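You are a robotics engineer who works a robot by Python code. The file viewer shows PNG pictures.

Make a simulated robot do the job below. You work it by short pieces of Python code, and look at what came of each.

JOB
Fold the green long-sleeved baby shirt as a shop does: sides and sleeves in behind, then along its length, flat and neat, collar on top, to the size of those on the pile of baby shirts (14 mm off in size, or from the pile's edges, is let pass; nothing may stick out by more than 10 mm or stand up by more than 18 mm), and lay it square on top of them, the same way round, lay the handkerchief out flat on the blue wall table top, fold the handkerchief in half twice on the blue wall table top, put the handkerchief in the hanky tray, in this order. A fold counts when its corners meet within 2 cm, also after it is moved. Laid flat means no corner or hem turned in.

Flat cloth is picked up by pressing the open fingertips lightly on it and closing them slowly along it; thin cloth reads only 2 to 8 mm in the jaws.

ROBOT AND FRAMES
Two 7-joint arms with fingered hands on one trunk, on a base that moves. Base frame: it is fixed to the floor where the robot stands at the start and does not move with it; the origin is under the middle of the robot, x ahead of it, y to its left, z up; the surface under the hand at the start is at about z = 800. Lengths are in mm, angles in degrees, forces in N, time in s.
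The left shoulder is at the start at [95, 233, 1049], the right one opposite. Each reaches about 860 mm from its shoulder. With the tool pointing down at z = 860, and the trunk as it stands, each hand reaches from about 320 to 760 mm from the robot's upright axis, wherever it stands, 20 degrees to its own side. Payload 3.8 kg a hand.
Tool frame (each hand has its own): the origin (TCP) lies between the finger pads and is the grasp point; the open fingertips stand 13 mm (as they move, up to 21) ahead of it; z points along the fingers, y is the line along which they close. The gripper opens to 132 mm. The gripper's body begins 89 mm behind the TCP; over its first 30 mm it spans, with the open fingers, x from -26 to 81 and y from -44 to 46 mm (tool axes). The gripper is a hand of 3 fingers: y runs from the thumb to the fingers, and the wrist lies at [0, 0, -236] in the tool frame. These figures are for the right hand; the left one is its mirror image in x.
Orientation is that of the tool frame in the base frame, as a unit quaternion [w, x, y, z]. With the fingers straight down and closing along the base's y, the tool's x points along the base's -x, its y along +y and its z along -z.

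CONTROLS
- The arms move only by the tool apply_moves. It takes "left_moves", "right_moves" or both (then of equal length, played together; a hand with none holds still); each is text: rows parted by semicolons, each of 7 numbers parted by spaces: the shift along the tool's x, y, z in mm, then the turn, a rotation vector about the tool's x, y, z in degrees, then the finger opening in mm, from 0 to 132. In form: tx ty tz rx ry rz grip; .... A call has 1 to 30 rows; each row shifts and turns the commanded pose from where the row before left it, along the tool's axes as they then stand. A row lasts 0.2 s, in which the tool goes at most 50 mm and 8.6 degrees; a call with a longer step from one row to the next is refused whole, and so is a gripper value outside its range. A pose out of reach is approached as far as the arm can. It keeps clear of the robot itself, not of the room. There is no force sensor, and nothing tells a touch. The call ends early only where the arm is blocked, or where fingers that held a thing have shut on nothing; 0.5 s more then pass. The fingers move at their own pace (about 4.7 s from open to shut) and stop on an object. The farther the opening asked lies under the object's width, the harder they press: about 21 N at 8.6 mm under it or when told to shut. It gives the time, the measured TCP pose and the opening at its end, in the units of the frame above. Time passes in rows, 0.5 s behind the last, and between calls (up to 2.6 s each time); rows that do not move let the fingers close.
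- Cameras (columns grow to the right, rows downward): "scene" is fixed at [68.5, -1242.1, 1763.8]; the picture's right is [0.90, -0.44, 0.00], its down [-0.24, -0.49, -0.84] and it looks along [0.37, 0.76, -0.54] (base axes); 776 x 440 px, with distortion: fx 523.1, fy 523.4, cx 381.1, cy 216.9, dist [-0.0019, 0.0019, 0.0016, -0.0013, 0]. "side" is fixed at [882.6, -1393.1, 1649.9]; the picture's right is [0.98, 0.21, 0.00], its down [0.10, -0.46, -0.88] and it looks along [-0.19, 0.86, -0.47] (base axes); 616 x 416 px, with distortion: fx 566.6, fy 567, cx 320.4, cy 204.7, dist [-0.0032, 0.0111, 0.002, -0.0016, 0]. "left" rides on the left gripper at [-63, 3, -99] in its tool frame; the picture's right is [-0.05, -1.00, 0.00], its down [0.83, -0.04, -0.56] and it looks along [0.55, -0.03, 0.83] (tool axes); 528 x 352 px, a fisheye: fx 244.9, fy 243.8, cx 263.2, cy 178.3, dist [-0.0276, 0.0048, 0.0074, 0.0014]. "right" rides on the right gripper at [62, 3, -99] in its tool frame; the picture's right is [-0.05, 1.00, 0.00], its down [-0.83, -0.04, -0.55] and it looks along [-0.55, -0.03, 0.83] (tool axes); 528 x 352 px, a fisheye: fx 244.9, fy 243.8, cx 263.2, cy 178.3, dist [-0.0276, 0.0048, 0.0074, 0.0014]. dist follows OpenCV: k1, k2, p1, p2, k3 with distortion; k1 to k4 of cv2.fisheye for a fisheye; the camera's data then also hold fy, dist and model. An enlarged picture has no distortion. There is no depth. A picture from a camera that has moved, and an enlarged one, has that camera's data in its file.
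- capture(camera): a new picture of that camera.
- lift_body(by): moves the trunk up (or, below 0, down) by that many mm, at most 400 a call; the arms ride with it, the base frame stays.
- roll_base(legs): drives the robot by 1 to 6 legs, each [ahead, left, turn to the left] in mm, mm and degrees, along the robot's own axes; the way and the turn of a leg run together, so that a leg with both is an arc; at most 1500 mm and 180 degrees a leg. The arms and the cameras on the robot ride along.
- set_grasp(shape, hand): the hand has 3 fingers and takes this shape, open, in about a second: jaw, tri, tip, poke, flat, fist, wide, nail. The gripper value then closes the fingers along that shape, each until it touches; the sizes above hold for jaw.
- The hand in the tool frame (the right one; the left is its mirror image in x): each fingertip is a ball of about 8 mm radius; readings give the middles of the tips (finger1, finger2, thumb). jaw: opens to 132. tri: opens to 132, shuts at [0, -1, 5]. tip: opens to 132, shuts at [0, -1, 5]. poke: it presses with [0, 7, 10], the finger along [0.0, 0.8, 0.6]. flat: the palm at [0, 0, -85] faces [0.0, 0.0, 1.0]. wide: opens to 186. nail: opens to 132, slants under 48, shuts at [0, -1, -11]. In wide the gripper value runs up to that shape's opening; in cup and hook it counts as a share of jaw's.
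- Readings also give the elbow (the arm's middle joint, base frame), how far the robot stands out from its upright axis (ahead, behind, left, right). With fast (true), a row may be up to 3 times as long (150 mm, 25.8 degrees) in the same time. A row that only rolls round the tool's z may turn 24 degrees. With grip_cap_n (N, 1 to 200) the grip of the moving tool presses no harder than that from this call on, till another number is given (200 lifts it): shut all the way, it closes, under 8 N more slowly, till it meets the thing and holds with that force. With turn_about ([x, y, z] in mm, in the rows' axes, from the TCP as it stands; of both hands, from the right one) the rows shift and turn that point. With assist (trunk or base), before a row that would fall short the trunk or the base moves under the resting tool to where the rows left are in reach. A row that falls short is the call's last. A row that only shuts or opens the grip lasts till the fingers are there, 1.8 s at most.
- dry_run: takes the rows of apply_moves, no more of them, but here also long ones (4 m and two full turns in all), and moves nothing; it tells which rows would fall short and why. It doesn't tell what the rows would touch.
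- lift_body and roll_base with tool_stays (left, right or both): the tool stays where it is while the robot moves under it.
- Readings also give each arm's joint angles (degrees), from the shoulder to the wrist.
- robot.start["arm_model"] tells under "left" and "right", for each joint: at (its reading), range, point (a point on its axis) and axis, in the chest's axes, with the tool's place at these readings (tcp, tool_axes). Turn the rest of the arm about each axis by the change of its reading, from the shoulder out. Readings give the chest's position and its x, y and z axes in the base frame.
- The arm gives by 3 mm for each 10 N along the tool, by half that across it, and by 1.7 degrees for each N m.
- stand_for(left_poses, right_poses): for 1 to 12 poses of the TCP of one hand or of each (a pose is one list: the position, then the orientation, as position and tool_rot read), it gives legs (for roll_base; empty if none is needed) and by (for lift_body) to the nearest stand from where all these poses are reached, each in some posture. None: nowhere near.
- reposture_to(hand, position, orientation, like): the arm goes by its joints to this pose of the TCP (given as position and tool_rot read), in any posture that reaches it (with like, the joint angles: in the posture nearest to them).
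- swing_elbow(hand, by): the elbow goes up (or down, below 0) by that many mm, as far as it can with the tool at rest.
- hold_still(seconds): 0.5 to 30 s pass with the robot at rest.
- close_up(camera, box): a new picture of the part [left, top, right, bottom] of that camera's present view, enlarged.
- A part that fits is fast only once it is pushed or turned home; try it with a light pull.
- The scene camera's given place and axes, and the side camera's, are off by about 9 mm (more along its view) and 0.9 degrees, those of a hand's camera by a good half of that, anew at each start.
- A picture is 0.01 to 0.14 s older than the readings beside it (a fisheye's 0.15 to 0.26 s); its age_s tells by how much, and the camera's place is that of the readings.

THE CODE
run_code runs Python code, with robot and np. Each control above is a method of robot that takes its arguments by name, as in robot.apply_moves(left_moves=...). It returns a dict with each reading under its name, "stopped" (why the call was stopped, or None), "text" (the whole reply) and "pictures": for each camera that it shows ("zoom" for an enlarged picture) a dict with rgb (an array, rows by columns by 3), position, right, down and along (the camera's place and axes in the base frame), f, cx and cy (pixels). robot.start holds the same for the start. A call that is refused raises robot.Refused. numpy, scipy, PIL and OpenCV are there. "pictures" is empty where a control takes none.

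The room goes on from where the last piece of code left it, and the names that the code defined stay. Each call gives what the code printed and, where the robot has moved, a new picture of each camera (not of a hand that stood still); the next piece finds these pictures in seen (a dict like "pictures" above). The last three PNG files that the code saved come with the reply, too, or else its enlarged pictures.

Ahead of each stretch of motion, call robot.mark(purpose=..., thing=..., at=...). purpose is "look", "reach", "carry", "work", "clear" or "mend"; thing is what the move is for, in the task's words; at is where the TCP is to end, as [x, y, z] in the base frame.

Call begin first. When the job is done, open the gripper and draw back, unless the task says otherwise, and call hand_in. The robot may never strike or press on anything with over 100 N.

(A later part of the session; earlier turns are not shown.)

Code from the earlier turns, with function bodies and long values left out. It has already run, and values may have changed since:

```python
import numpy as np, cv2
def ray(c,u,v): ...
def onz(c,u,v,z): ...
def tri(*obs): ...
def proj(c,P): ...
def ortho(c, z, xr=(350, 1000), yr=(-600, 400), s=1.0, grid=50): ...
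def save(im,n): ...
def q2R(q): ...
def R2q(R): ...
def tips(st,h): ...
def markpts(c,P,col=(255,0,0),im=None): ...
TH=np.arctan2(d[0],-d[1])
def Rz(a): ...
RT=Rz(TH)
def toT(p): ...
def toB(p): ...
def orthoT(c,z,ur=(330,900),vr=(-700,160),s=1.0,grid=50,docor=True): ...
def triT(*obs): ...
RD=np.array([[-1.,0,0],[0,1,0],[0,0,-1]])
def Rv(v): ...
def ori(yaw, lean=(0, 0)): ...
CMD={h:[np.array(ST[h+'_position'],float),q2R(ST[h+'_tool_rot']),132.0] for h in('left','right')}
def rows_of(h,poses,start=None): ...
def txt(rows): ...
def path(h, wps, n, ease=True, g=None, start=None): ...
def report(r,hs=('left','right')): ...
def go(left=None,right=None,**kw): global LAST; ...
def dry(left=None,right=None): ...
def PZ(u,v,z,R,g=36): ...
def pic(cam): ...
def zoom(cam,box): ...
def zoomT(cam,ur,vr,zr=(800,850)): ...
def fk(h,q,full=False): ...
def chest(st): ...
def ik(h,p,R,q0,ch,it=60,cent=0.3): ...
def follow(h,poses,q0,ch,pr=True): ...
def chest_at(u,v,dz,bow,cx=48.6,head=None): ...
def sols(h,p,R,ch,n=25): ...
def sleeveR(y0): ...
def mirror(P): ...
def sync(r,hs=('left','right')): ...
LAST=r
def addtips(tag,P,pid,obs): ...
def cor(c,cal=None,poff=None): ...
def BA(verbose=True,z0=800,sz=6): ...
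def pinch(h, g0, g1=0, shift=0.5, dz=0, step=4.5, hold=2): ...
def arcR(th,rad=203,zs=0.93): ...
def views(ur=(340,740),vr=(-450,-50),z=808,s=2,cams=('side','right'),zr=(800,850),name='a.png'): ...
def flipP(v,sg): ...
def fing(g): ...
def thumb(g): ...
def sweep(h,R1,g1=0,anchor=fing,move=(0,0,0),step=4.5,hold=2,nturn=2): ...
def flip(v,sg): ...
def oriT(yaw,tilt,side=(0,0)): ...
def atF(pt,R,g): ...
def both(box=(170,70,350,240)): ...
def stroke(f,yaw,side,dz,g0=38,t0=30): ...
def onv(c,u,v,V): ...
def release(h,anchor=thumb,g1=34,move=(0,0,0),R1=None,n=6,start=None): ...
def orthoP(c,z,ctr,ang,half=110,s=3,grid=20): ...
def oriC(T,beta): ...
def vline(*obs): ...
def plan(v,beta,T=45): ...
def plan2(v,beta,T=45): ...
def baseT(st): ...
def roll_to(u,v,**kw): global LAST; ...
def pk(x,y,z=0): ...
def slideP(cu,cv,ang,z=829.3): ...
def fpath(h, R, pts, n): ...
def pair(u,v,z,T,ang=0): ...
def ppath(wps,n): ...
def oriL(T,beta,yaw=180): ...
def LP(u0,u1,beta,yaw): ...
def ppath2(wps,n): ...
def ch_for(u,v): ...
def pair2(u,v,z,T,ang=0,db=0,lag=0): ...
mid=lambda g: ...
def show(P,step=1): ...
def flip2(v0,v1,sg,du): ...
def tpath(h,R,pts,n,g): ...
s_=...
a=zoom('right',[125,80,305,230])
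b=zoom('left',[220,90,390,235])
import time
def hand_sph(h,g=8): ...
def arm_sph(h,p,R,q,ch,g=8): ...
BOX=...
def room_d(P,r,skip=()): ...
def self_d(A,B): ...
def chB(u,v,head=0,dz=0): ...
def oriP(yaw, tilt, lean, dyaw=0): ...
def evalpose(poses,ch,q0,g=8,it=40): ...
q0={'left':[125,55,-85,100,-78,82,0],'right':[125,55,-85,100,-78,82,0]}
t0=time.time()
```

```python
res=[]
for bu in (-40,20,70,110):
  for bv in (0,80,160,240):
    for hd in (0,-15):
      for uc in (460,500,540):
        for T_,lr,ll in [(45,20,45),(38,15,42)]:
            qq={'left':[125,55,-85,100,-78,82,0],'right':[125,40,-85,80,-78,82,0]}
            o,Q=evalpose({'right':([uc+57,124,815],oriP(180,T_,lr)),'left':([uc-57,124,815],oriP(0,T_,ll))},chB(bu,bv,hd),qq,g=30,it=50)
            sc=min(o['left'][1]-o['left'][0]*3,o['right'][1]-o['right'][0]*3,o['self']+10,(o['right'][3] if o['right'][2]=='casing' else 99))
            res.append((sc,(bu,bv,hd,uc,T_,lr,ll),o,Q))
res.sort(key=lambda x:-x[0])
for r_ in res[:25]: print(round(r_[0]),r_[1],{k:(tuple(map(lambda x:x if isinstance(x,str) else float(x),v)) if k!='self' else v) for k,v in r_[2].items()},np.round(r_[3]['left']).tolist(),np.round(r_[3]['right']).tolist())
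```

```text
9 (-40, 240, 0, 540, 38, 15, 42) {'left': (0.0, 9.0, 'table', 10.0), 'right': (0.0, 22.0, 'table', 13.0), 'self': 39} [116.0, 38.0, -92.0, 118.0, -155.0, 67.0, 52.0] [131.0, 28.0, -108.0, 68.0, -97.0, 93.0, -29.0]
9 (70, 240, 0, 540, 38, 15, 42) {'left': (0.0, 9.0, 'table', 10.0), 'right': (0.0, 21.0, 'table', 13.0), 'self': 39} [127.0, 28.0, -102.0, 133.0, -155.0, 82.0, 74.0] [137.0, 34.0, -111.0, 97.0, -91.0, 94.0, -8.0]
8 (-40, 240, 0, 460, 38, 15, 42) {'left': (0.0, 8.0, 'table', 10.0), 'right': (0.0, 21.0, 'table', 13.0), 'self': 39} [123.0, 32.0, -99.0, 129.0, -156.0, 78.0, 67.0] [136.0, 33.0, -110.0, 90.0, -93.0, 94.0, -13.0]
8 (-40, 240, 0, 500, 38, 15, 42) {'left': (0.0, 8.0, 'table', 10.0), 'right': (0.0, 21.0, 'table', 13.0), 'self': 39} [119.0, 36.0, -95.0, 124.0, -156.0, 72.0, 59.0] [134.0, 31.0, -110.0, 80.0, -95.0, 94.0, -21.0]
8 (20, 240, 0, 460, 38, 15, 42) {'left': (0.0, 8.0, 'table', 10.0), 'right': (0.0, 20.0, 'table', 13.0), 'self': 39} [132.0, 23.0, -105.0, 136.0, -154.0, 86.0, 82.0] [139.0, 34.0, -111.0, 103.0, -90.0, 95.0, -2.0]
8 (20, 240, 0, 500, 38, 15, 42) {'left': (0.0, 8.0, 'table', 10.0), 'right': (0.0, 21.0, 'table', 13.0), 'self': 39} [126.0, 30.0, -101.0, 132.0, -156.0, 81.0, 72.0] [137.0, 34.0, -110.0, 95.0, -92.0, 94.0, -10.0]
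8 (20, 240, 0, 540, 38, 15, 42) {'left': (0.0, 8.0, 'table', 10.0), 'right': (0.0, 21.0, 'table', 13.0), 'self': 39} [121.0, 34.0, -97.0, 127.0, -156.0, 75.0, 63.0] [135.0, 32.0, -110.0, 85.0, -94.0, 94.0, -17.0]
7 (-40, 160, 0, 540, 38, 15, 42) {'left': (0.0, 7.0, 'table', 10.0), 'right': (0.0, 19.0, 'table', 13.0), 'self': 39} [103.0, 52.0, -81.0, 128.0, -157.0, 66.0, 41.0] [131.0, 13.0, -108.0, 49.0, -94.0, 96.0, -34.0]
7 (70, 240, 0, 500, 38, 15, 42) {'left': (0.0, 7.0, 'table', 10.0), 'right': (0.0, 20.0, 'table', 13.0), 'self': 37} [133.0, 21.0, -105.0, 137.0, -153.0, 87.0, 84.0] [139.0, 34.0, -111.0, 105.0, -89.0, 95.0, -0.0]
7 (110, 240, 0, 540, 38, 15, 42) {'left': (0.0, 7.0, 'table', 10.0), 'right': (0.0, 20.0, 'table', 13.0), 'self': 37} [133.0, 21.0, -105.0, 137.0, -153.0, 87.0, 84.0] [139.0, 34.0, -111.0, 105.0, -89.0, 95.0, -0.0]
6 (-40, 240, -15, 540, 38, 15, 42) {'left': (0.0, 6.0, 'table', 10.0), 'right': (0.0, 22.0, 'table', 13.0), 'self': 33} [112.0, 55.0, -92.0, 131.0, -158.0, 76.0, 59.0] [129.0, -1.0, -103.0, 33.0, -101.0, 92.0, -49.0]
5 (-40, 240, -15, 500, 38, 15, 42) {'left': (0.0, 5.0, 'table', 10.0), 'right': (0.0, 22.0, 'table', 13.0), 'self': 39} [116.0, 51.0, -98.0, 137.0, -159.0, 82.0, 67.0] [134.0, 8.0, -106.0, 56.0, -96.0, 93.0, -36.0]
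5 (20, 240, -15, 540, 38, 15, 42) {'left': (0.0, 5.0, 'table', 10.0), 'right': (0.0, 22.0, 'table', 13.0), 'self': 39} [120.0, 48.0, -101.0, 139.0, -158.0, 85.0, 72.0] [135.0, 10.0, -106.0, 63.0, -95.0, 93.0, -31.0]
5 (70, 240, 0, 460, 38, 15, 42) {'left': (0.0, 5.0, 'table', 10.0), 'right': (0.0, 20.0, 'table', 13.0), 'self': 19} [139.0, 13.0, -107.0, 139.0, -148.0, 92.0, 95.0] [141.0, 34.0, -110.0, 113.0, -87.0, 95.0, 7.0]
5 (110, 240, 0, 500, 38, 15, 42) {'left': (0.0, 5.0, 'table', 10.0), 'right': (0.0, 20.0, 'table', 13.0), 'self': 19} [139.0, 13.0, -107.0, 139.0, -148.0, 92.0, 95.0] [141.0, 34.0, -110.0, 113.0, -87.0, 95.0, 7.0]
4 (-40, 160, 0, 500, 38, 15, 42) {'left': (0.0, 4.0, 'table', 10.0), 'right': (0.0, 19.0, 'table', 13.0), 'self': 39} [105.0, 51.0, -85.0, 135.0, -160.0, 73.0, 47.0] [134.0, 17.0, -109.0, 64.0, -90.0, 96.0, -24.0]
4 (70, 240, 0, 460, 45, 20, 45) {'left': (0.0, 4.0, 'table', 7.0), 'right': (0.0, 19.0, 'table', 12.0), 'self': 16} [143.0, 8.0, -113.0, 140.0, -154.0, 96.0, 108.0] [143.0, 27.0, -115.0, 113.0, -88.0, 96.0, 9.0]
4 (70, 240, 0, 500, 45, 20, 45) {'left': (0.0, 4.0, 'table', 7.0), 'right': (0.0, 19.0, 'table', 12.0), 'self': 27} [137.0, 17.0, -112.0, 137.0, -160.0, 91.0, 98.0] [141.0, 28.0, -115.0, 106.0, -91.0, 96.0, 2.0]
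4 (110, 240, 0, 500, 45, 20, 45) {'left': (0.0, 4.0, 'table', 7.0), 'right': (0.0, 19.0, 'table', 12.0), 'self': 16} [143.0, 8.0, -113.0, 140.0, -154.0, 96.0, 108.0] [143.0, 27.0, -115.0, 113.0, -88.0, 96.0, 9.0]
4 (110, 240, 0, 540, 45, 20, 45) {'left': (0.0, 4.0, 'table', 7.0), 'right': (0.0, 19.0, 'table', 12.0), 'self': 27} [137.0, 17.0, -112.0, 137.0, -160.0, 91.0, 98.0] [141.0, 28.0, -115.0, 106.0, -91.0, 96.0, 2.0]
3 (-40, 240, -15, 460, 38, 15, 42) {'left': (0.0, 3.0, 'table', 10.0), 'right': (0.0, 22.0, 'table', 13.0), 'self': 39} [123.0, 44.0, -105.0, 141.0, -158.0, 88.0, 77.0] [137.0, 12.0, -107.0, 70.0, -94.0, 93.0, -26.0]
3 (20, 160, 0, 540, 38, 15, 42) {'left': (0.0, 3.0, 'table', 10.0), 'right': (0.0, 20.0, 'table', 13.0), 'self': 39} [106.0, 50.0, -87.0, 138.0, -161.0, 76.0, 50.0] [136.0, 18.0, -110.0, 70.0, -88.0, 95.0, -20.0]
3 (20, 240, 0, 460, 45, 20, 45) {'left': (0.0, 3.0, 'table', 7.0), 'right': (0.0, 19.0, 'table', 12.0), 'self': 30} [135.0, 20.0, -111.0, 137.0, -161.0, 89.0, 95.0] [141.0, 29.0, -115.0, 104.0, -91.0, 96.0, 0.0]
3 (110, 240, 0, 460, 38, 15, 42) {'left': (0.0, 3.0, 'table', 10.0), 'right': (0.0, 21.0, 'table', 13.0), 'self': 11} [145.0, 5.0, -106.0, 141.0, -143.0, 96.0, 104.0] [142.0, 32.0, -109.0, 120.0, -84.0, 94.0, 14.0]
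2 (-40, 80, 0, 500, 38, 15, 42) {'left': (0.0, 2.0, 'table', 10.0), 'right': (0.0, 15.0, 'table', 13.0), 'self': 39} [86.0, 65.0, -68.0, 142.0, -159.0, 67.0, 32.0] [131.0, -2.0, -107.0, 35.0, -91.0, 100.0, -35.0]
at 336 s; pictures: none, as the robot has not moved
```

```python
def keyposes(uc,T_=40,lr=8,ll=33,hw=52):
    return [('under',{'right':([uc+hw,122,800],oriP(180,T_,lr)),'left':([uc-hw,122,800],oriP(0,T_,ll))},50),
            ('clamp',{'right':([uc+hw,114,827],oriP(180,T_,lr)),'left':([uc-hw,114,827],oriP(0,T_,ll))},10),
            ('hang',{'right':([uc+hw,30,990],oriP(180,10,lr+6)),'left':([uc-hw,30,990],oriP(0,10,ll+6))},10),
            ('over',{'right':([772+hw,-62,990],oriP(180,0,23)),'left':([772-hw,-62,990],oriP(0,0,46))},10),
            ('down',{'right':([772+hw,60,876],oriP(180,0,23)),'left':([772-hw,60,876],oriP(0,5,46))},10),
            ('open',{'right':([772+hw,72,885],oriP(180,-15,23)),'left':([772-hw,72,885],oriP(0,-10,46))},55)]
fmt=lambda o:{k:((float(v[0]),)+tuple(v[1:]) if k!='self' else v) for k,v in o.items()}
for base in [(110,220,0),(110,160,0),(130,200,0),(110,160,10),(110,100,15),(90,200,5)]:
    print(base); Q={'left':[125,55,-85,100,-78,82,0],'right':[125,40,-85,80,-78,82,0]}
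    for nme,ps,g in keyposes(530):
        o,Q=evalpose(ps,chB(*base),Q,g=g,it=50); print('  ',nme,fmt(o),np.round(Q['left']).astype(int).tolist(),np.round(Q['right']).astype(int).tolist())
```

```text
(110, 220, 0)
   under {'left': (0.0, 3, 'table', 8), 'right': (0.0, 20, 'table', 6), 'self': 27} [115, 34, -95, 141, -158, 81, 66] [138, 28, -112, 98, -81, 95, -2]
   clamp {'left': (0.0, 3, 'table', 0), 'right': (0.0, 19, 'table', 5), 'self': 27} [121, 34, -93, 141, -152, 81, 67] [142, 31, -112, 100, -79, 96, -4]
   hang {'left': (0.0, 18, 'table', 166), 'right': (0.0, 19, 'casing', 82), 'self': 26} [152, 15, -75, 105, -100, 94, 37] [145, 75, -86, 118, -77, 96, -19]
   over {'left': (6.3, 8, 'pile', 124), 'right': (0.0, 35, 'back', 12), 'self': -16} [147, -15, -87, 19, -106, 76, -22] [131, 66, -84, 66, -86, 80, -61]
   down {'left': (0.0, 34, 'pile', 9), 'right': (0.0, 44, 'back', 12), 'self': 16} [136, 18, -96, 80, -120, 72, 15] [124, 54, -86, 73, -95, 71, -41]
   open {'left': (0.0, 31, 'casing', -3), 'right': (0.0, 51, 'leftwall', 11), 'self': 16} [139, 12, -98, 73, -114, 81, 2] [119, 59, -79, 75, -87, 64, -44]
(110, 160, 0)
   under {'left': (50.0, 0, 'table', 8), 'right': (0.0, 19, 'table', 6), 'self': 27} [104, 47, -90, 144, -163, 81, 56] [139, 18, -111, 86, -77, 96, -4]
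   clamp {'left': (56.3, 0, 'table', 0), 'right': (0.0, 18, 'table', 5), 'self': 27} [109, 46, -87, 144, -156, 82, 57] [143, 21, -111, 89, -74, 97, -5]
   hang {'left': (0.0, 19, 'casing', 157), 'right': (0.0, 20, 'casing', 82), 'self': 26} [151, 25, -75, 118, -98, 95, 40] [147, 64, -87, 114, -75, 95, -12]
   over {'left': (0.0, 25, 'pile', 124), 'right': (0.0, 34, 'back', 12), 'self': 3} [145, 5, -86, 54, -111, 81, -7] [133, 60, -84, 67, -87, 81, -54]
   down {'left': (0.0, 36, 'pile', 9), 'right': (0.0, 43, 'back', 12), 'self': 16} [134, 28, -95, 93, -124, 74, 16] [126, 46, -87, 69, -95, 72, -37]
   open {'left': (0.0, 32, 'casing', -3), 'right': (0.0, 49, 'leftwall', 11), 'self': 16} [138, 23, -98, 87, -117, 81, 5] [121, 52, -79, 72, -90, 64, -38]
(130, 200, 0)
   under {'left': (16.1, 0, 'table', 8), 'right': (0.0, 20, 'table', 6), 'self': 27} [116, 34, -99, 144, -161, 85, 70] [139, 25, -111, 98, -79, 95, 1]
   clamp {'left': (20.2, 0, 'table', 0), 'right': (0.0, 19, 'table', 5), 'self': 27} [123, 34, -97, 144, -154, 84, 73] [143, 28, -111, 100, -77, 96, 0]
   hang {'left': (0.0, 17, 'casing', 151), 'right': (0.0, 18, 'casing', 82), 'self': 26} [153, 17, -74, 111, -98, 95, 41] [146, 72, -85, 121, -75, 97, -13]
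   over {'left': (0.0, 19, 'pile', 124), 'right': (0.0, 34, 'back', 12), 'self': 2} [147, -4, -85, 42, -109, 81, -10] [132, 68, -83, 74, -87, 81, -55]
   down {'left': (0.0, 34, 'pile', 9), 'right': (0.0, 43, 'back', 12), 'self': 16} [136, 22, -95, 89, -122, 75, 18] [124, 55, -86, 79, -96, 72, -36]
   open {'left': (0.0, 30, 'casing', -3), 'right': (0.0, 51, 'leftwall', 11), 'self': 16} [140, 16, -98, 82, -115, 83, 6] [119, 60, -79, 81, -90, 64, -38]
(110, 160, 10)
   under {'left': (0.0, 2, 'table', 8), 'right': (0.0, 19, 'table', 6), 'self': 27} [102, 39, -85, 142, -158, 75, 45] [138, 31, -112, 98, -77, 96, 4]
   clamp {'left': (0.0, 2, 'table', 0), 'right': (0.0, 18, 'table', 5), 'self': 27} [104, 38, -80, 142, -153, 78, 44] [141, 34, -113, 100, -75, 97, 3]
   hang {'left': (0.0, 20, 'table', 166), 'right': (0.0, 16, 'casing', 82), 'self': 26} [150, 16, -72, 111, -102, 93, 33] [146, 78, -86, 123, -74, 99, -7]
   over {'left': (0.0, 9, 'pile', 124), 'right': (0.0, 33, 'back', 12), 'self': 15} [148, -14, -82, 29, -109, 74, -21] [131, 78, -84, 80, -89, 82, -49]
   down {'left': (0.0, 35, 'pile', 9), 'right': (0.0, 42, 'back', 12), 'self': 16} [135, 15, -93, 81, -122, 69, 9] [123, 64, -87, 84, -97, 73, -31]
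   open {'left': (0.0, 31, 'casing', -3), 'right': (0.0, 51, 'leftwall', 11), 'self': 16} [139, 10, -95, 74, -117, 77, -2] [117, 70, -80, 86, -91, 64, -32]
(110, 100, 15)
   under {'left': (0.9, 0, 'table', 8), 'right': (0.0, 18, 'table', 6), 'self': 27} [90, 47, -74, 144, -154, 69, 28] [137, 28, -113, 91, -73, 97, 5]
   clamp {'left': (8.1, 0, 'table', 0), 'right': (0.0, 17, 'table', 5), 'self': 27} [89, 43, -67, 144, -148, 75, 25] [141, 30, -113, 94, -70, 98, 4]
   hang {'left': (0.0, 23, 'table', 166), 'right': (0.0, 16, 'casing', 82), 'self': 26} [147, 22, -70, 120, -103, 92, 30] [147, 74, -87, 122, -72, 99, 1]
   over {'left': (0.0, 19, 'pile', 124), 'right': (0.0, 31, 'back', 12), 'self': 15} [146, -4, -80, 49, -112, 76, -15] [132, 80, -85, 85, -90, 84, -41]
   down {'left': (0.0, 37, 'pile', 9), 'right': (0.0, 40, 'back', 12), 'self': 16} [133, 20, -92, 87, -124, 67, 6] [124, 64, -87, 85, -98, 75, -24]
   open {'left': (0.0, 32, 'casing', -3), 'right': (0.0, 50, 'leftwall', 11), 'self': 16} [138, 14, -95, 81, -119, 75, -4] [118, 70, -81, 88, -94, 65, -24]
(90, 200, 5)
   under {'left': (0.0, 7, 'table', 8), 'right': (0.0, 19, 'table', 6), 'self': 27} [108, 37, -89, 137, -157, 75, 53] [137, 31, -113, 96, -81, 96, -2]
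   clamp {'left': (0.0, 6, 'table', 0), 'right': (0.0, 18, 'table', 5), 'self': 27} [112, 36, -86, 138, -152, 76, 53] [141, 34, -113, 98, -79, 97, -4]
   hang {'left': (0.0, 20, 'table', 166), 'right': (0.0, 18, 'casing', 82), 'self': 26} [150, 15, -74, 104, -103, 93, 31] [145, 77, -87, 118, -77, 97, -17]
   over {'left': (23.5, 7, 'pile', 124), 'right': (0.0, 35, 'back', 12), 'self': -12} [147, -16, -84, 17, -107, 73, -25] [131, 70, -85, 66, -87, 80, -59]
   down {'left': (0.0, 35, 'pile', 9), 'right': (0.0, 44, 'back', 12), 'self': 16} [135, 14, -94, 74, -120, 69, 8] [123, 58, -87, 73, -95, 71, -41]
   open {'left': (0.0, 31, 'casing', -3), 'right': (0.0, 51, 'leftwall', 11), 'self': 16} [138, 8, -96, 66, -115, 77, -5] [118, 63, -79, 74, -87, 64, -43]
at 336 s; pictures: none, as the robot has not moved
```

```python
robot.mark(purpose='reach',thing='folded green baby shirt',at=[float(x) for x in toB([515,-238,828])])
r=roll_to(20,225,tool_stays='right')
print(r['text'][-400:])
```

```text
stopped None base (array([ 17.7, 236.7]), 10.1)
left T [438.7 335.1 925.5] err [0. 0. 0.] rot err 0.0 w 61.4 tips [[-12.2, 39.2, 5.3], [12.4, 38.7, 5.0], [1.2, -40.6, 3.6]] tipz [918.2 922.8 922.1] q [134.0, 73.3, -82.5, 122.3, -66.3, 77.9, 77.7]
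right T [ 439.5 -327.4  924.2] err [0. 0. 0.] rot err 0.0 w 61.2 tips [[12.5, 39.6, 5.6], [-11.8, 38.9, 4.6], [0.4, -40.2, 3.7]] tipz [915.3 920.4 921.8] q [126.9, 113.9, -94.5, 82.2, -66.5, 95.6, -14.6]
1.8, 38.9, 4.6], [0.4, -40.2, 3.7]]
right_joint angles: [126.9, 113.9, -94.5, 82.2, -66.5, 95.6, -14.6]
right_elbow: [202.1, -276.8, 1125.8]
trunk travel left (down, up): [-338.0, 144.0]
robot x, y, heading: [-26.2, 235.9, 10.1]
stands out: [500.0, 280.0, 500.0, 670.0]
chest position: [24.0, 244.5, 1037.1]
chest axes: [[0.8531, 0.1477, -0.5004], [-0.1705, 0.9854, 0.0002], [0.4931, 0.0851, 0.8658]]
at 346 s; pictures: scene, right, left, side
```

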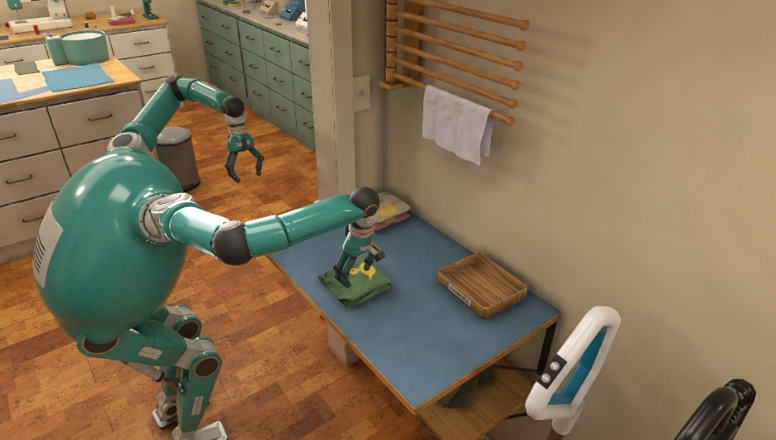

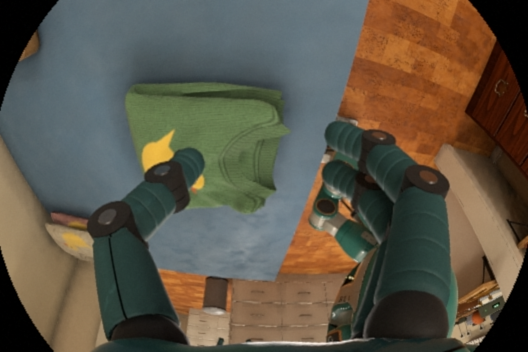

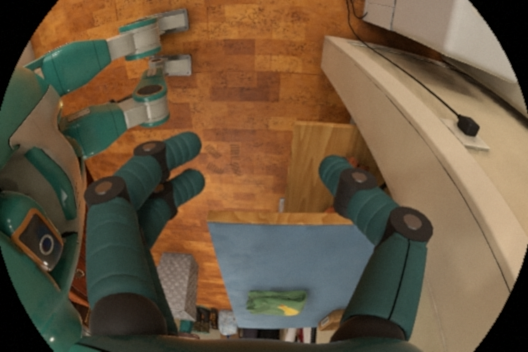

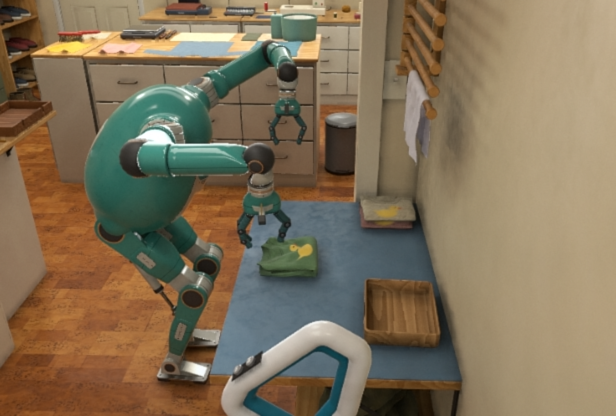

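```python
aR=path('right',[([495,-262,895],ori(155,(0,-3))),([513,-238,860],ori(181)),([513,-238,828.5],ori(181))],16,g=75)
sl=path('right',[([517,-90,828.5],ori(135)),([520,55,828.5],ori(90))],24,start=aR[-1])
d=dry(right=aR); 
ch=chest(LAST); w,q=follow('right',(aR+sl)[3::6],LAST['right_joint angles'],ch)
if 'every row' in d['text']:
    go(right=aR)
    a=zoom('right',[130,30,400,260]); save(a['rgb'],'a.png')
```

```text
every row is in reach
right fingertips at the last pose, as now bent (base frame): [[568.0, -175.0, 823.0], [544.0, -180.0, 824.0], [540.0, -100.0, 825.0]]
[ 459.2 -305.1  920.5] [118.0, 111.0, -85.0, 84.0, -67.0, 94.0, -27.0] err 0.0 margin 21 elbow [ 165.5 -306.8 1127.4]
[ 497.3 -259.   892.7] [115.0, 104.0, -83.0, 90.0, -73.0, 89.0, -57.0] err 0.0 margin 26 elbow [ 200.2 -300.2 1122.3]
[ 513.  -238.   828.5] [108.0, 100.0, -84.0, 94.0, -77.0, 80.0, -74.0] err 0.0 margin 35 elbow [ 222.8 -296.3 1107.7]
[ 514.8 -175.3  828.5] [109.0, 97.0, -82.0, 101.0, -79.0, 81.0, -43.0] err 0.0 margin 34 elbow [ 241.3 -289.2 1105.6]
[517.  -91.6 828.5] [113.0, 89.0, -83.0, 107.0, -80.0, 82.0, -3.0] err 0.0 margin 33 elbow [ 279.6 -269.6 1103.2]
[518.8  -7.8 828.5] [118.0, 79.0, -85.0, 109.0, -81.0, 82.0, 36.0] err 0.0 margin 33 elbow [ 326.8 -233.9 1103.7]
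[520.   55.  828.5] [121.0, 70.0, -87.0, 108.0, -81.0, 81.0, 63.0] err 0.0 margin 34 elbow [ 361.8 -195.5 1106.6]
t 349.3
right T [ 513.5 -237.7  829.7] err [0.5 0.3 1.2] rot err 0.2 w 74.9 tips [[12.9, 45.5, 6.1], [-12.3, 45.1, 4.9], [0.3, -47.2, 3.4]] tipz [823.7 824.9 826.2] q [119.4, 99.9, -97.2, 93.7, -76.0, 78.6, -74.4]
at 349 s; pictures: scene, right, side, a.png
```

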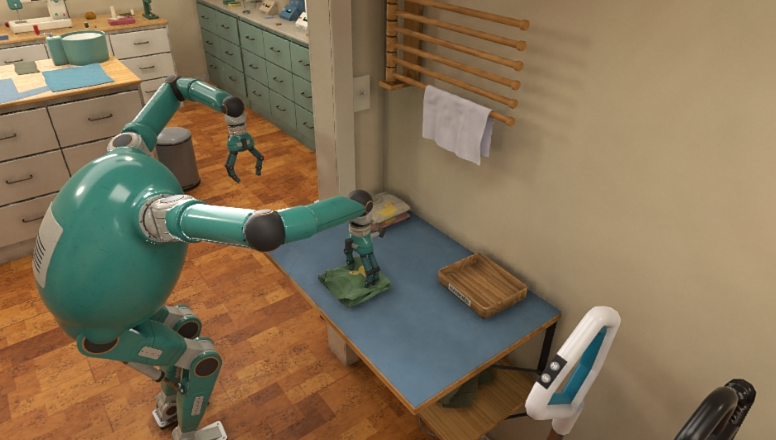

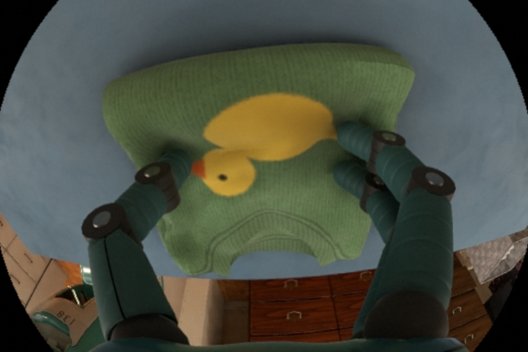

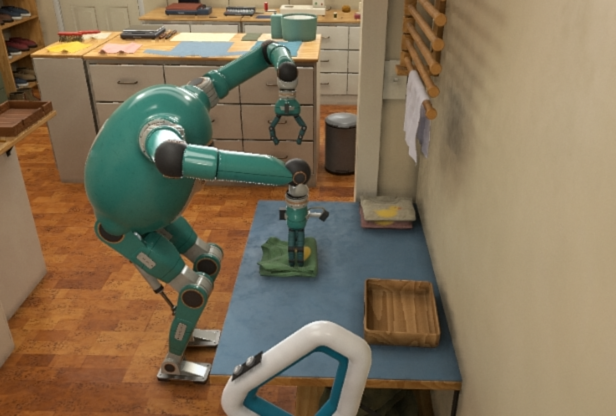

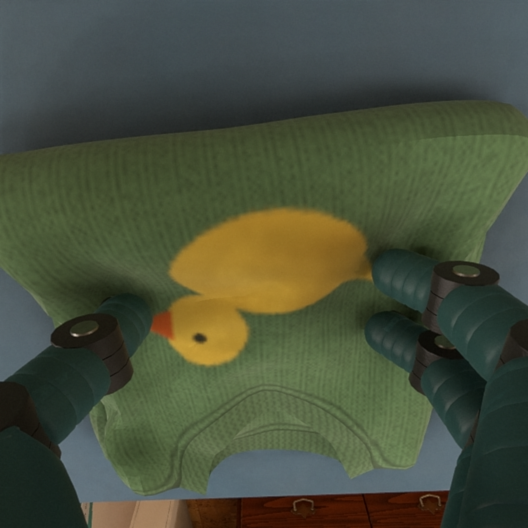

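```python
RLp=oriP(0,40,33); RRp=oriP(180,40,8)
aL=path('left',[([455,270,905],oriP(40,25,18)),([466,205,865],RLp)],24,g=50)
d=dry(left=aL,right=sl)
if 'every row' in d['text']:
    robot.mark(purpose='carry',thing='folded green baby shirt',at=[float(x) for x in toB([520,55,828.5])])
    go(left=aL,right=sl)
    s_=zoomT('side',(400,640),(-30,170),(790,860)); sc=zoomT('scene',(400,640),(-30,170),(790,860)); save(s_['rgb'],'a.png'); save(sc['rgb'],'b.png')
```

```text
every row is in reach
left fingertips at the last pose, as now bent (base frame): [[427.0, 321.0, 841.0], [409.0, 309.0, 831.0], [428.0, 256.0, 888.0]]
right fingertips at the last pose, as now bent (base frame): [[459.0, 130.0, 824.0], [455.0, 153.0, 824.0], [547.0, 159.0, 824.0]]
t 355.4
left T [465.4 205.2 864.8] err [-0.6  0.2 -0.2] rot err 0.2 w 49.2 tips [[-12.2, 32.7, 4.9], [12.2, 33.6, 4.8], [-0.7, -35.0, 5.1]] tipz [845.8 835.  884.3] q [119.4, 60.0, -87.7, 142.2, -143.9, 62.2, 50.4]
right T [520.1  55.2 828.8] err [0.1 0.2 0.3] rot err 0.2 w 75.6 tips [[11.9, 46.3, 6.3], [-12.0, 46.2, 4.5], [0.6, -45.5, 3.3]] tipz [822.4 824.2 825.6] q [129.5, 69.7, -97.1, 108.4, -77.0, 75.7, 62.4]
at 355 s; pictures: scene, right, left, side, a.png, b.png
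```

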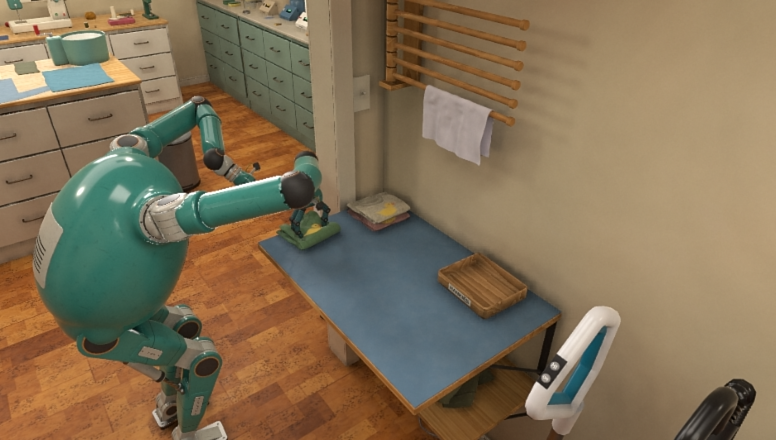

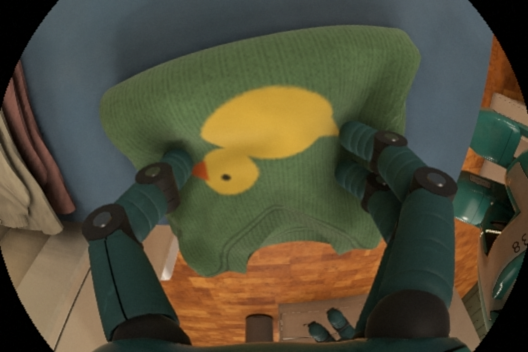

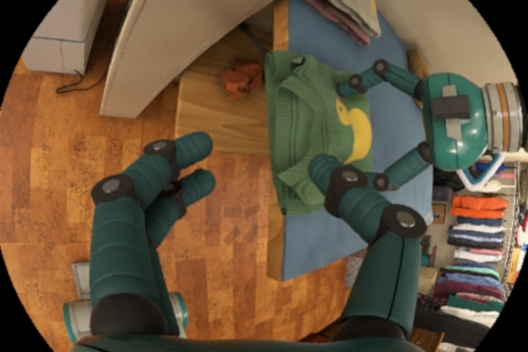

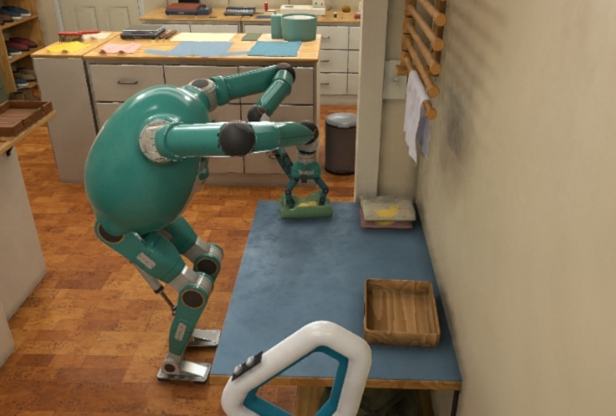

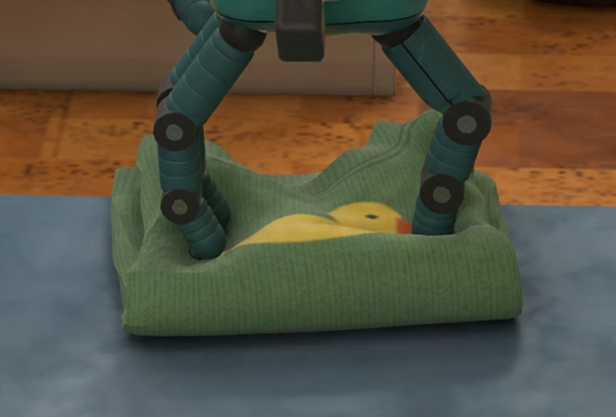

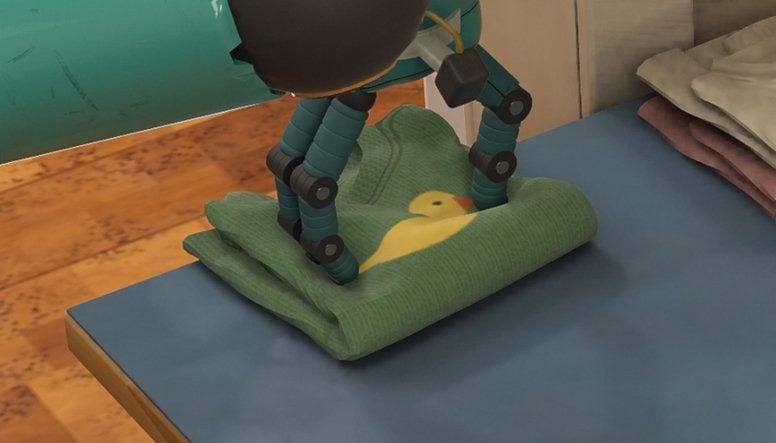

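```python
b=zoom('left',[235,30,395,240]); save(b['rgb'],'a.png')
save(orthoT(b,803,(400,640),(20,190),3,grid=20),'b.png')
print('hem near',triT((sc,186,245),(s_,117,170)))
```

```text
hem near (array([428.6, 126.5, 808.9]), [1.1, 1.1])
at 358 s; pictures: a.png, b.png
```

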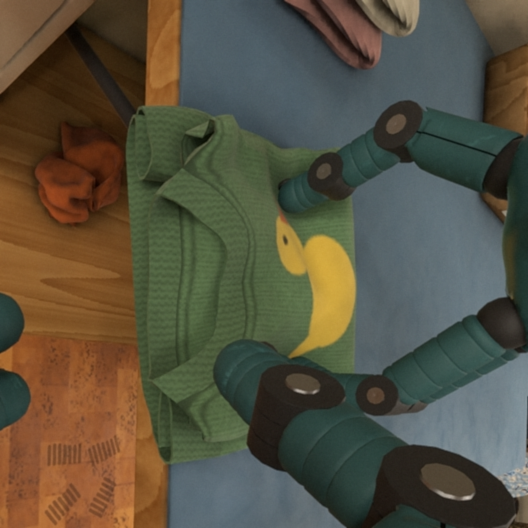

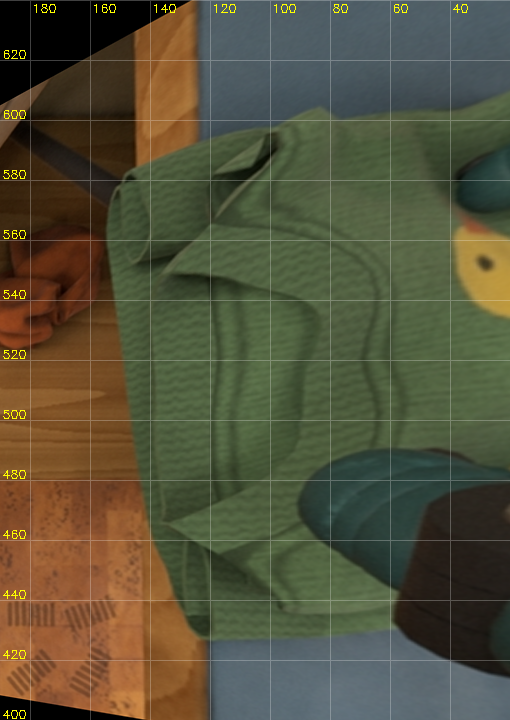

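```python
sl2=path('right',[([520,58,827.3],ori(88)),([520,66,827.3],ori(82))],5)
go(right=sl2)
b=zoom('left',[235,30,395,240]); save(orthoT(b,803,(400,640),(20,190),3,grid=20),'a.png')
s_=zoomT('side',(400,640),(-30,170),(790,860)); save(s_['rgb'],'b.png')
```

```text
t 361.6
right T [519.5  66.  828.2] err [-0.5 -0.   0.9] rot err 0.4 w 76.1 tips [[12.2, 45.1, 6.6], [-12.0, 46.2, 4.5], [0.1, -47.4, 4.2]] tipz [821.7 823.6 824. ] q [129.8, 67.9, -97.2, 108.0, -76.8, 75.7, 71.5]
at 362 s; pictures: scene, right, side, a.png, b.png
```

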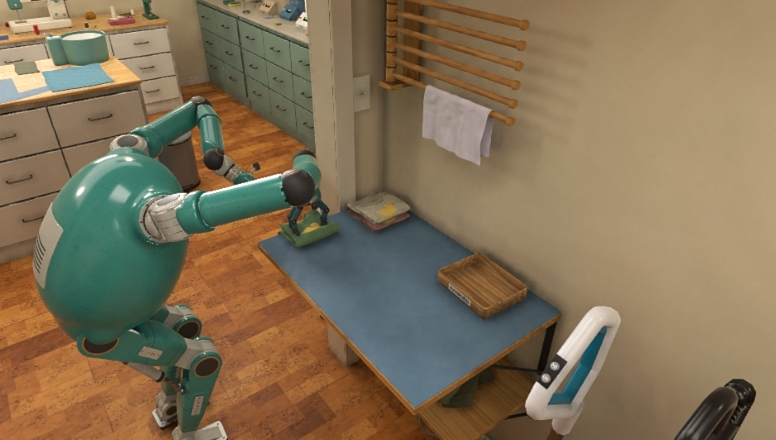

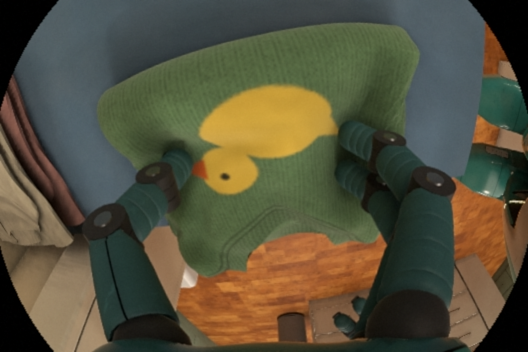

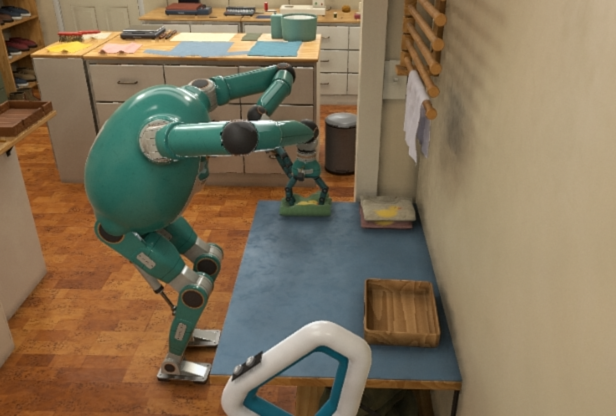

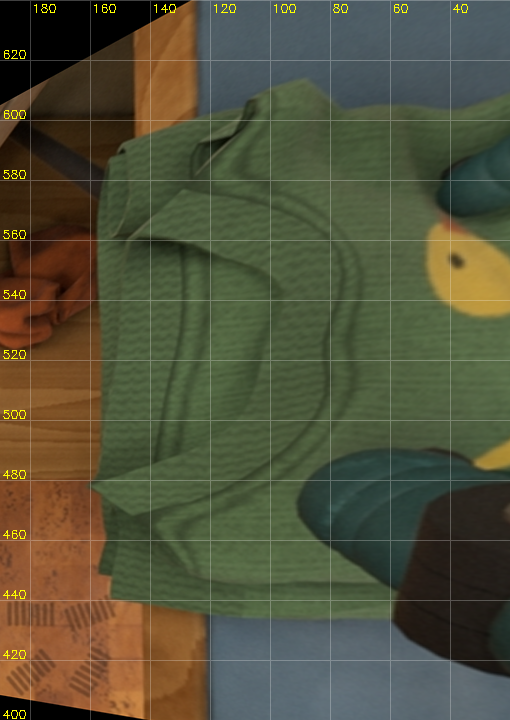

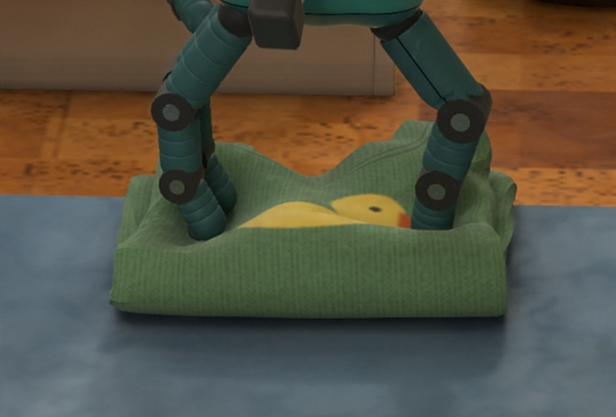

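```python
def check(Lp_,Rp_,ch=None,step=2,Q=None):
    ch=chest(LAST) if ch is None else ch
    Q={'left':LAST['left_joint angles'],'right':LAST['right_joint angles']} if Q is None else Q
    n=max(len(Lp_),len(Rp_)); L=list(Lp_)+[Lp_[-1]]*(n-len(Lp_)); R=list(Rp_)+[Rp_[-1]]*(n-len(Rp_))
    for k in list(range(step-1,n,step))+[n-1]:
        o,Q=evalpose({'left':(toT(L[k][0]),L[k][1]),'right':(toT(R[k][0]),R[k][1])},ch,Q,g=max(L[k][2],R[k][2],8),it=25)
        print(k,fmt(o),np.round(Q['left']).astype(int).tolist(),np.round(Q['right']).astype(int).tolist())
    return Q
pR=path('right',[([520,66,875],ori(85)),([548,125,925],oriP(130,15,4)),([570,200,872],RRp)],22,g=50)
pR=[(p,R,75 if k<3 else g) for k,(p,R,g) in enumerate(pR)]
check([tuple(CMD['left'])],pR,step=4)
d=dry(right=pR)
```

```text
3 {'left': (0.0, 2, 'table', 93), 'right': (0.0, 31, 'table', 67), 'self': 79} [115, 60, -83, 142, -143, 64, 48] [133, 68, -92, 106, -73, 84, 64]
7 {'left': (0.0, 2, 'table', 93), 'right': (0.0, 22, 'casing', 82), 'self': 75} [112, 59, -80, 142, -142, 66, 45] [138, 59, -92, 98, -73, 93, 44]
11 {'left': (0.0, 2, 'table', 93), 'right': (0.0, 18, 'casing', 71), 'self': 71} [109, 59, -77, 142, -142, 68, 43] [142, 47, -95, 90, -75, 97, 23]
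15 {'left': (0.0, 2, 'table', 93), 'right': (0.0, 14, 'casing', 45), 'self': 68} [107, 58, -74, 142, -142, 69, 42] [144, 33, -103, 78, -74, 101, 0]
19 {'left': (0.0, 2, 'table', 93), 'right': (0.0, 13, 'casing', 37), 'self': 33} [105, 58, -72, 142, -141, 70, 40] [144, 20, -110, 69, -76, 102, -20]
21 {'left': (0.0, 2, 'table', 93), 'right': (0.0, 14, 'casing', 38), 'self': 28} [104, 57, -71, 142, -141, 71, 39] [144, 17, -112, 67, -76, 101, -24]
every row is in reach
right fingertips at the last pose, as now bent (base frame): [[543.0, 267.0, 899.0], [520.0, 261.0, 896.0], [518.0, 334.0, 839.0]]
at 364 s; pictures: scene, side
```

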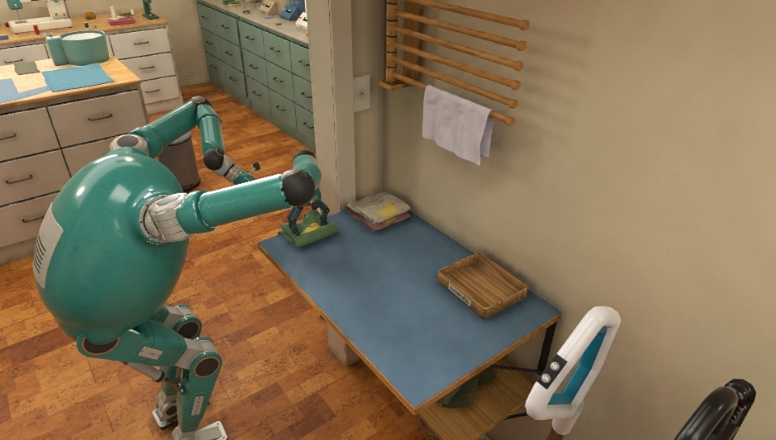

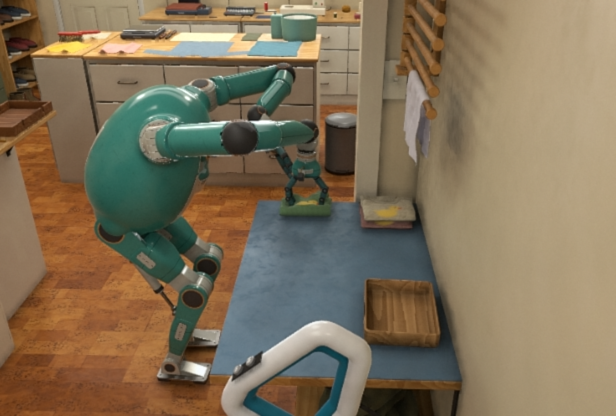

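```python
robot.mark(purpose='reach',thing='folded green baby shirt open end',at=[float(x) for x in toB([570,120,827])])
go(right=pR)
b=zoom('left',[235,30,395,240]); a=zoom('right',[110,100,290,330]); save(np.hstack([b['rgb'],a['rgb']]),'a.png')
s_=zoomT('side',(400,640),(-30,170),(790,860)); sc=zoomT('scene',(400,640),(-30,170),(790,860)); save(s_['rgb'],'b.png'); save(sc['rgb'],'c.png')
```

```text
t 369.3
right T [570.  199.8 871.8] err [ 0.  -0.2 -0.2] rot err 0.2 w 49.9 tips [[12.3, 31.9, 4.9], [-12.0, 31.6, 4.7], [0.2, -34.1, 4.1]] tipz [890.  887.4 846.7] q [142.6, 16.8, -111.2, 66.9, -76.7, 101.6, -24.0]
at 369 s; pictures: scene, right, side, a.png, b.png, c.png
```

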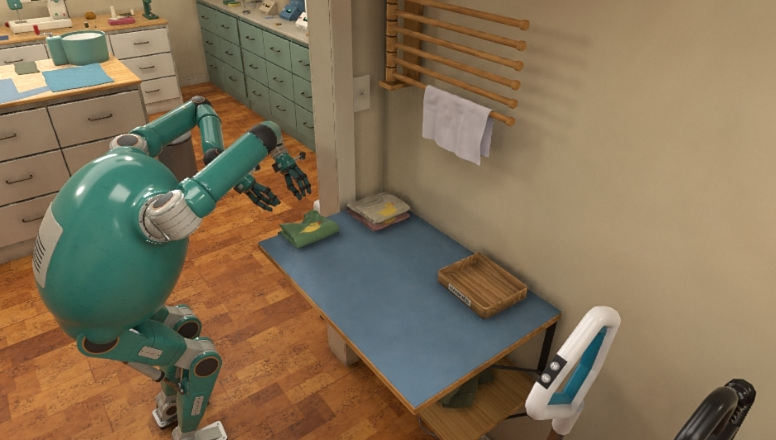

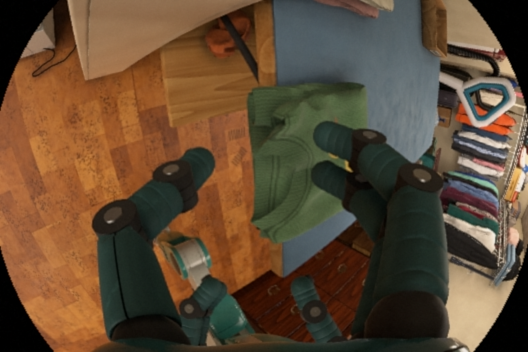

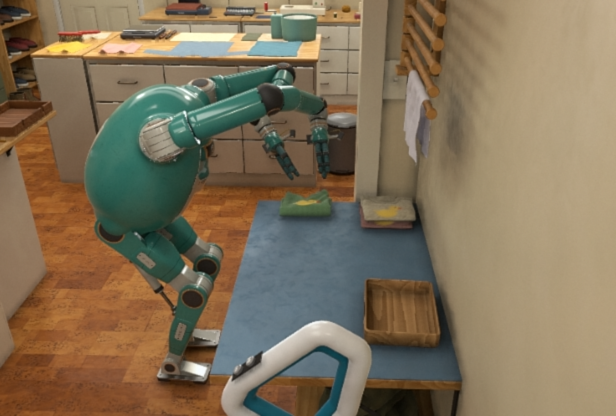

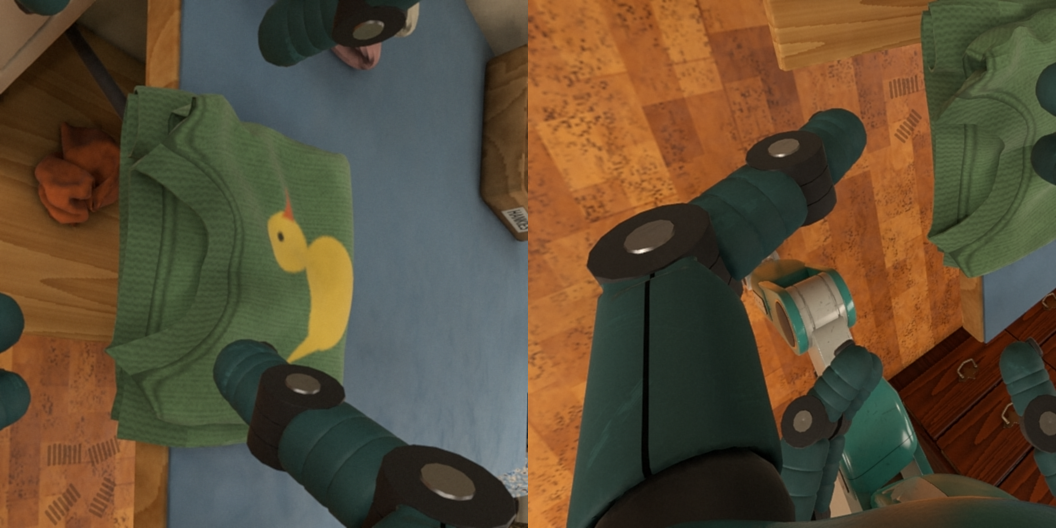

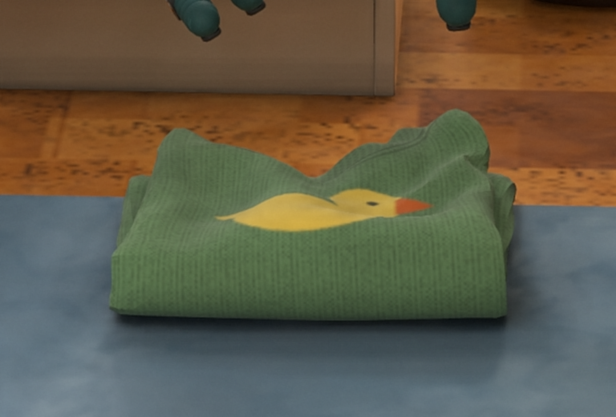

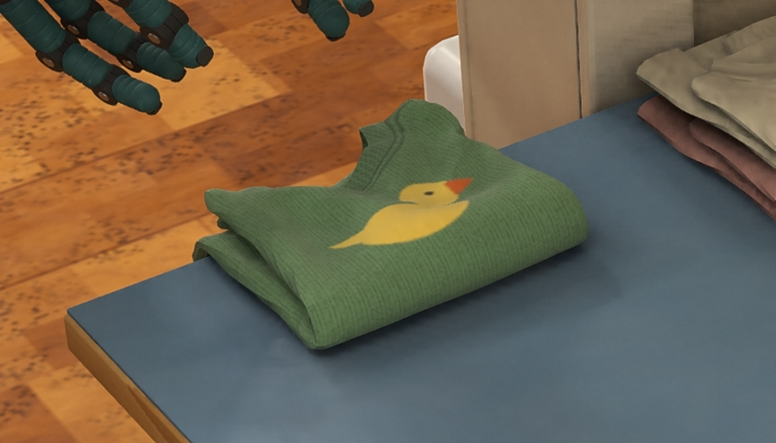

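```python
a=zoom('right',[225,70,365,255]); b=zoom('left',[250,45,350,230]); save(a['rgb'],'a.png'); save(b['rgb'],'b.png')
```

```text
at 369 s; pictures: a.png, b.png
```

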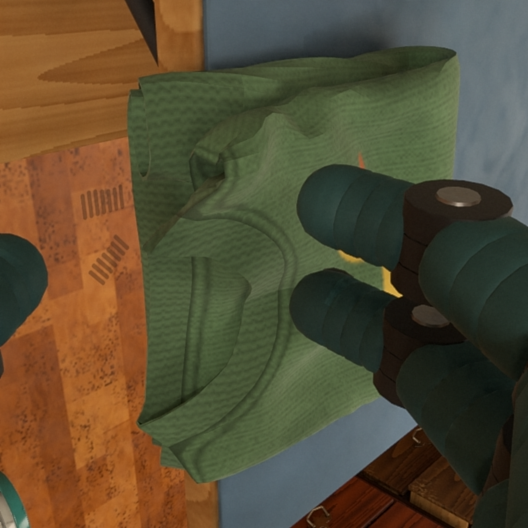

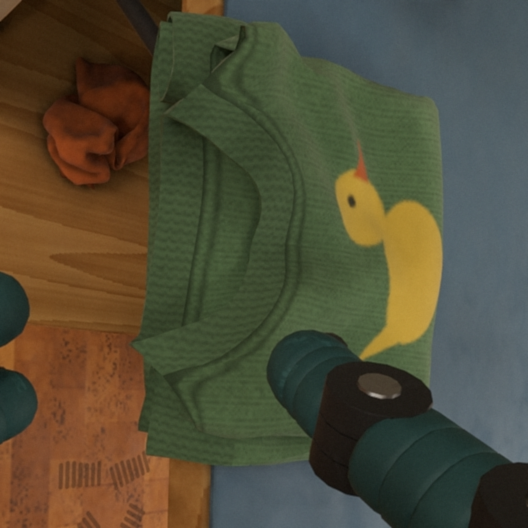

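```python
print('hem far top',triT((a,140,77),(b,171,12)))
print('hem far low',triT((a,130,92),(b,160,24)))
print('hem near',triT((a,162,466),(b,147,455)), triT((b,147,455),(sc,193,258)))
print('far collar tip',triT((a,150,250),(b,165,113)))
print('near collar tip',triT((a,138,424),(b,133,343)))
print('far shoulder',triT((a,222,150),(b,243,27)), triT((b,250,25),(sc,412,100)))
print('near shoulder',triT((a,200,482),(b,205,432),(sc,210,190)))
print('flap corner far',triT((a,145,178),(b,168,108)))
for c_,px in [(a,(204,20)),(a,(218,500)),(b,(212,490)),(b,(222,10))]: print('edge',np.round(toT(onz(cor(c_),*px,802))))
for c_,px in [(a,(156,20)),(b,(167,490)),(a,(186,500))]: print('lower edge',[np.round(toT(onz(cor(c_),*px,z))).tolist() for z in (780,770)])
for px in [(143,250),(148,360)]: print('hem mid',[np.round(toT(onz(cor(a),*px,z))).tolist() for z in (780,790,800)])
for px in [(150,150),(148,280)]: print('hem mid L',[np.round(toT(onz(cor(b),*px,z))).tolist() for z in (780,790,800)])
```

```text
hem far top (array([599.1, 142. , 792.1]), [1.4, 1.4])
hem far low (array([594.7, 144.7, 789.6]), [1.3, 1.3])
hem near (array([438.2, 141.8, 788.5]), [1.1, 1.1]) (array([437.7, 140.4, 788.4]), [0.3, 0.3])
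far collar tip (array([550.4, 159.5, 812.7]), [0.3, 0.3])
near collar tip (array([477.8, 161.1, 801.4]), [1.3, 1.3])
far shoulder (array([579.9, 140.1, 826.3]), [0.7, 0.7]) (array([574.6, 144.6, 833.6]), [0.9, 0.9])
near shoulder (array([451.9, 146.2, 820.8]), [2.6, 3.0, 1.9])
flap corner far (array([565.9, 140.4, 789.8]), [1.9, 1.9])
edge [615. 125. 802.]
edge [416. 123. 802.]
edge [425. 119. 802.]
edge [603. 124. 802.]
lower edge [[615.0, 126.0, 780.0], [615.0, 118.0, 770.0]]
lower edge [[422.0, 122.0, 780.0], [420.0, 113.0, 770.0]]
lower edge [[401.0, 124.0, 780.0], [389.0, 115.0, 770.0]]
hem mid [[536.0, 139.0, 780.0], [541.0, 146.0, 790.0], [546.0, 153.0, 800.0]]
hem mid [[488.0, 140.0, 780.0], [496.0, 147.0, 790.0], [503.0, 155.0, 800.0]]
hem mid L [[554.0, 138.0, 780.0], [549.0, 146.0, 790.0], [544.0, 154.0, 800.0]]
hem mid L [[504.0, 136.0, 780.0], [502.0, 144.0, 790.0], [500.0, 153.0, 800.0]]
at 369 s; pictures: none, as the robot has not moved
```

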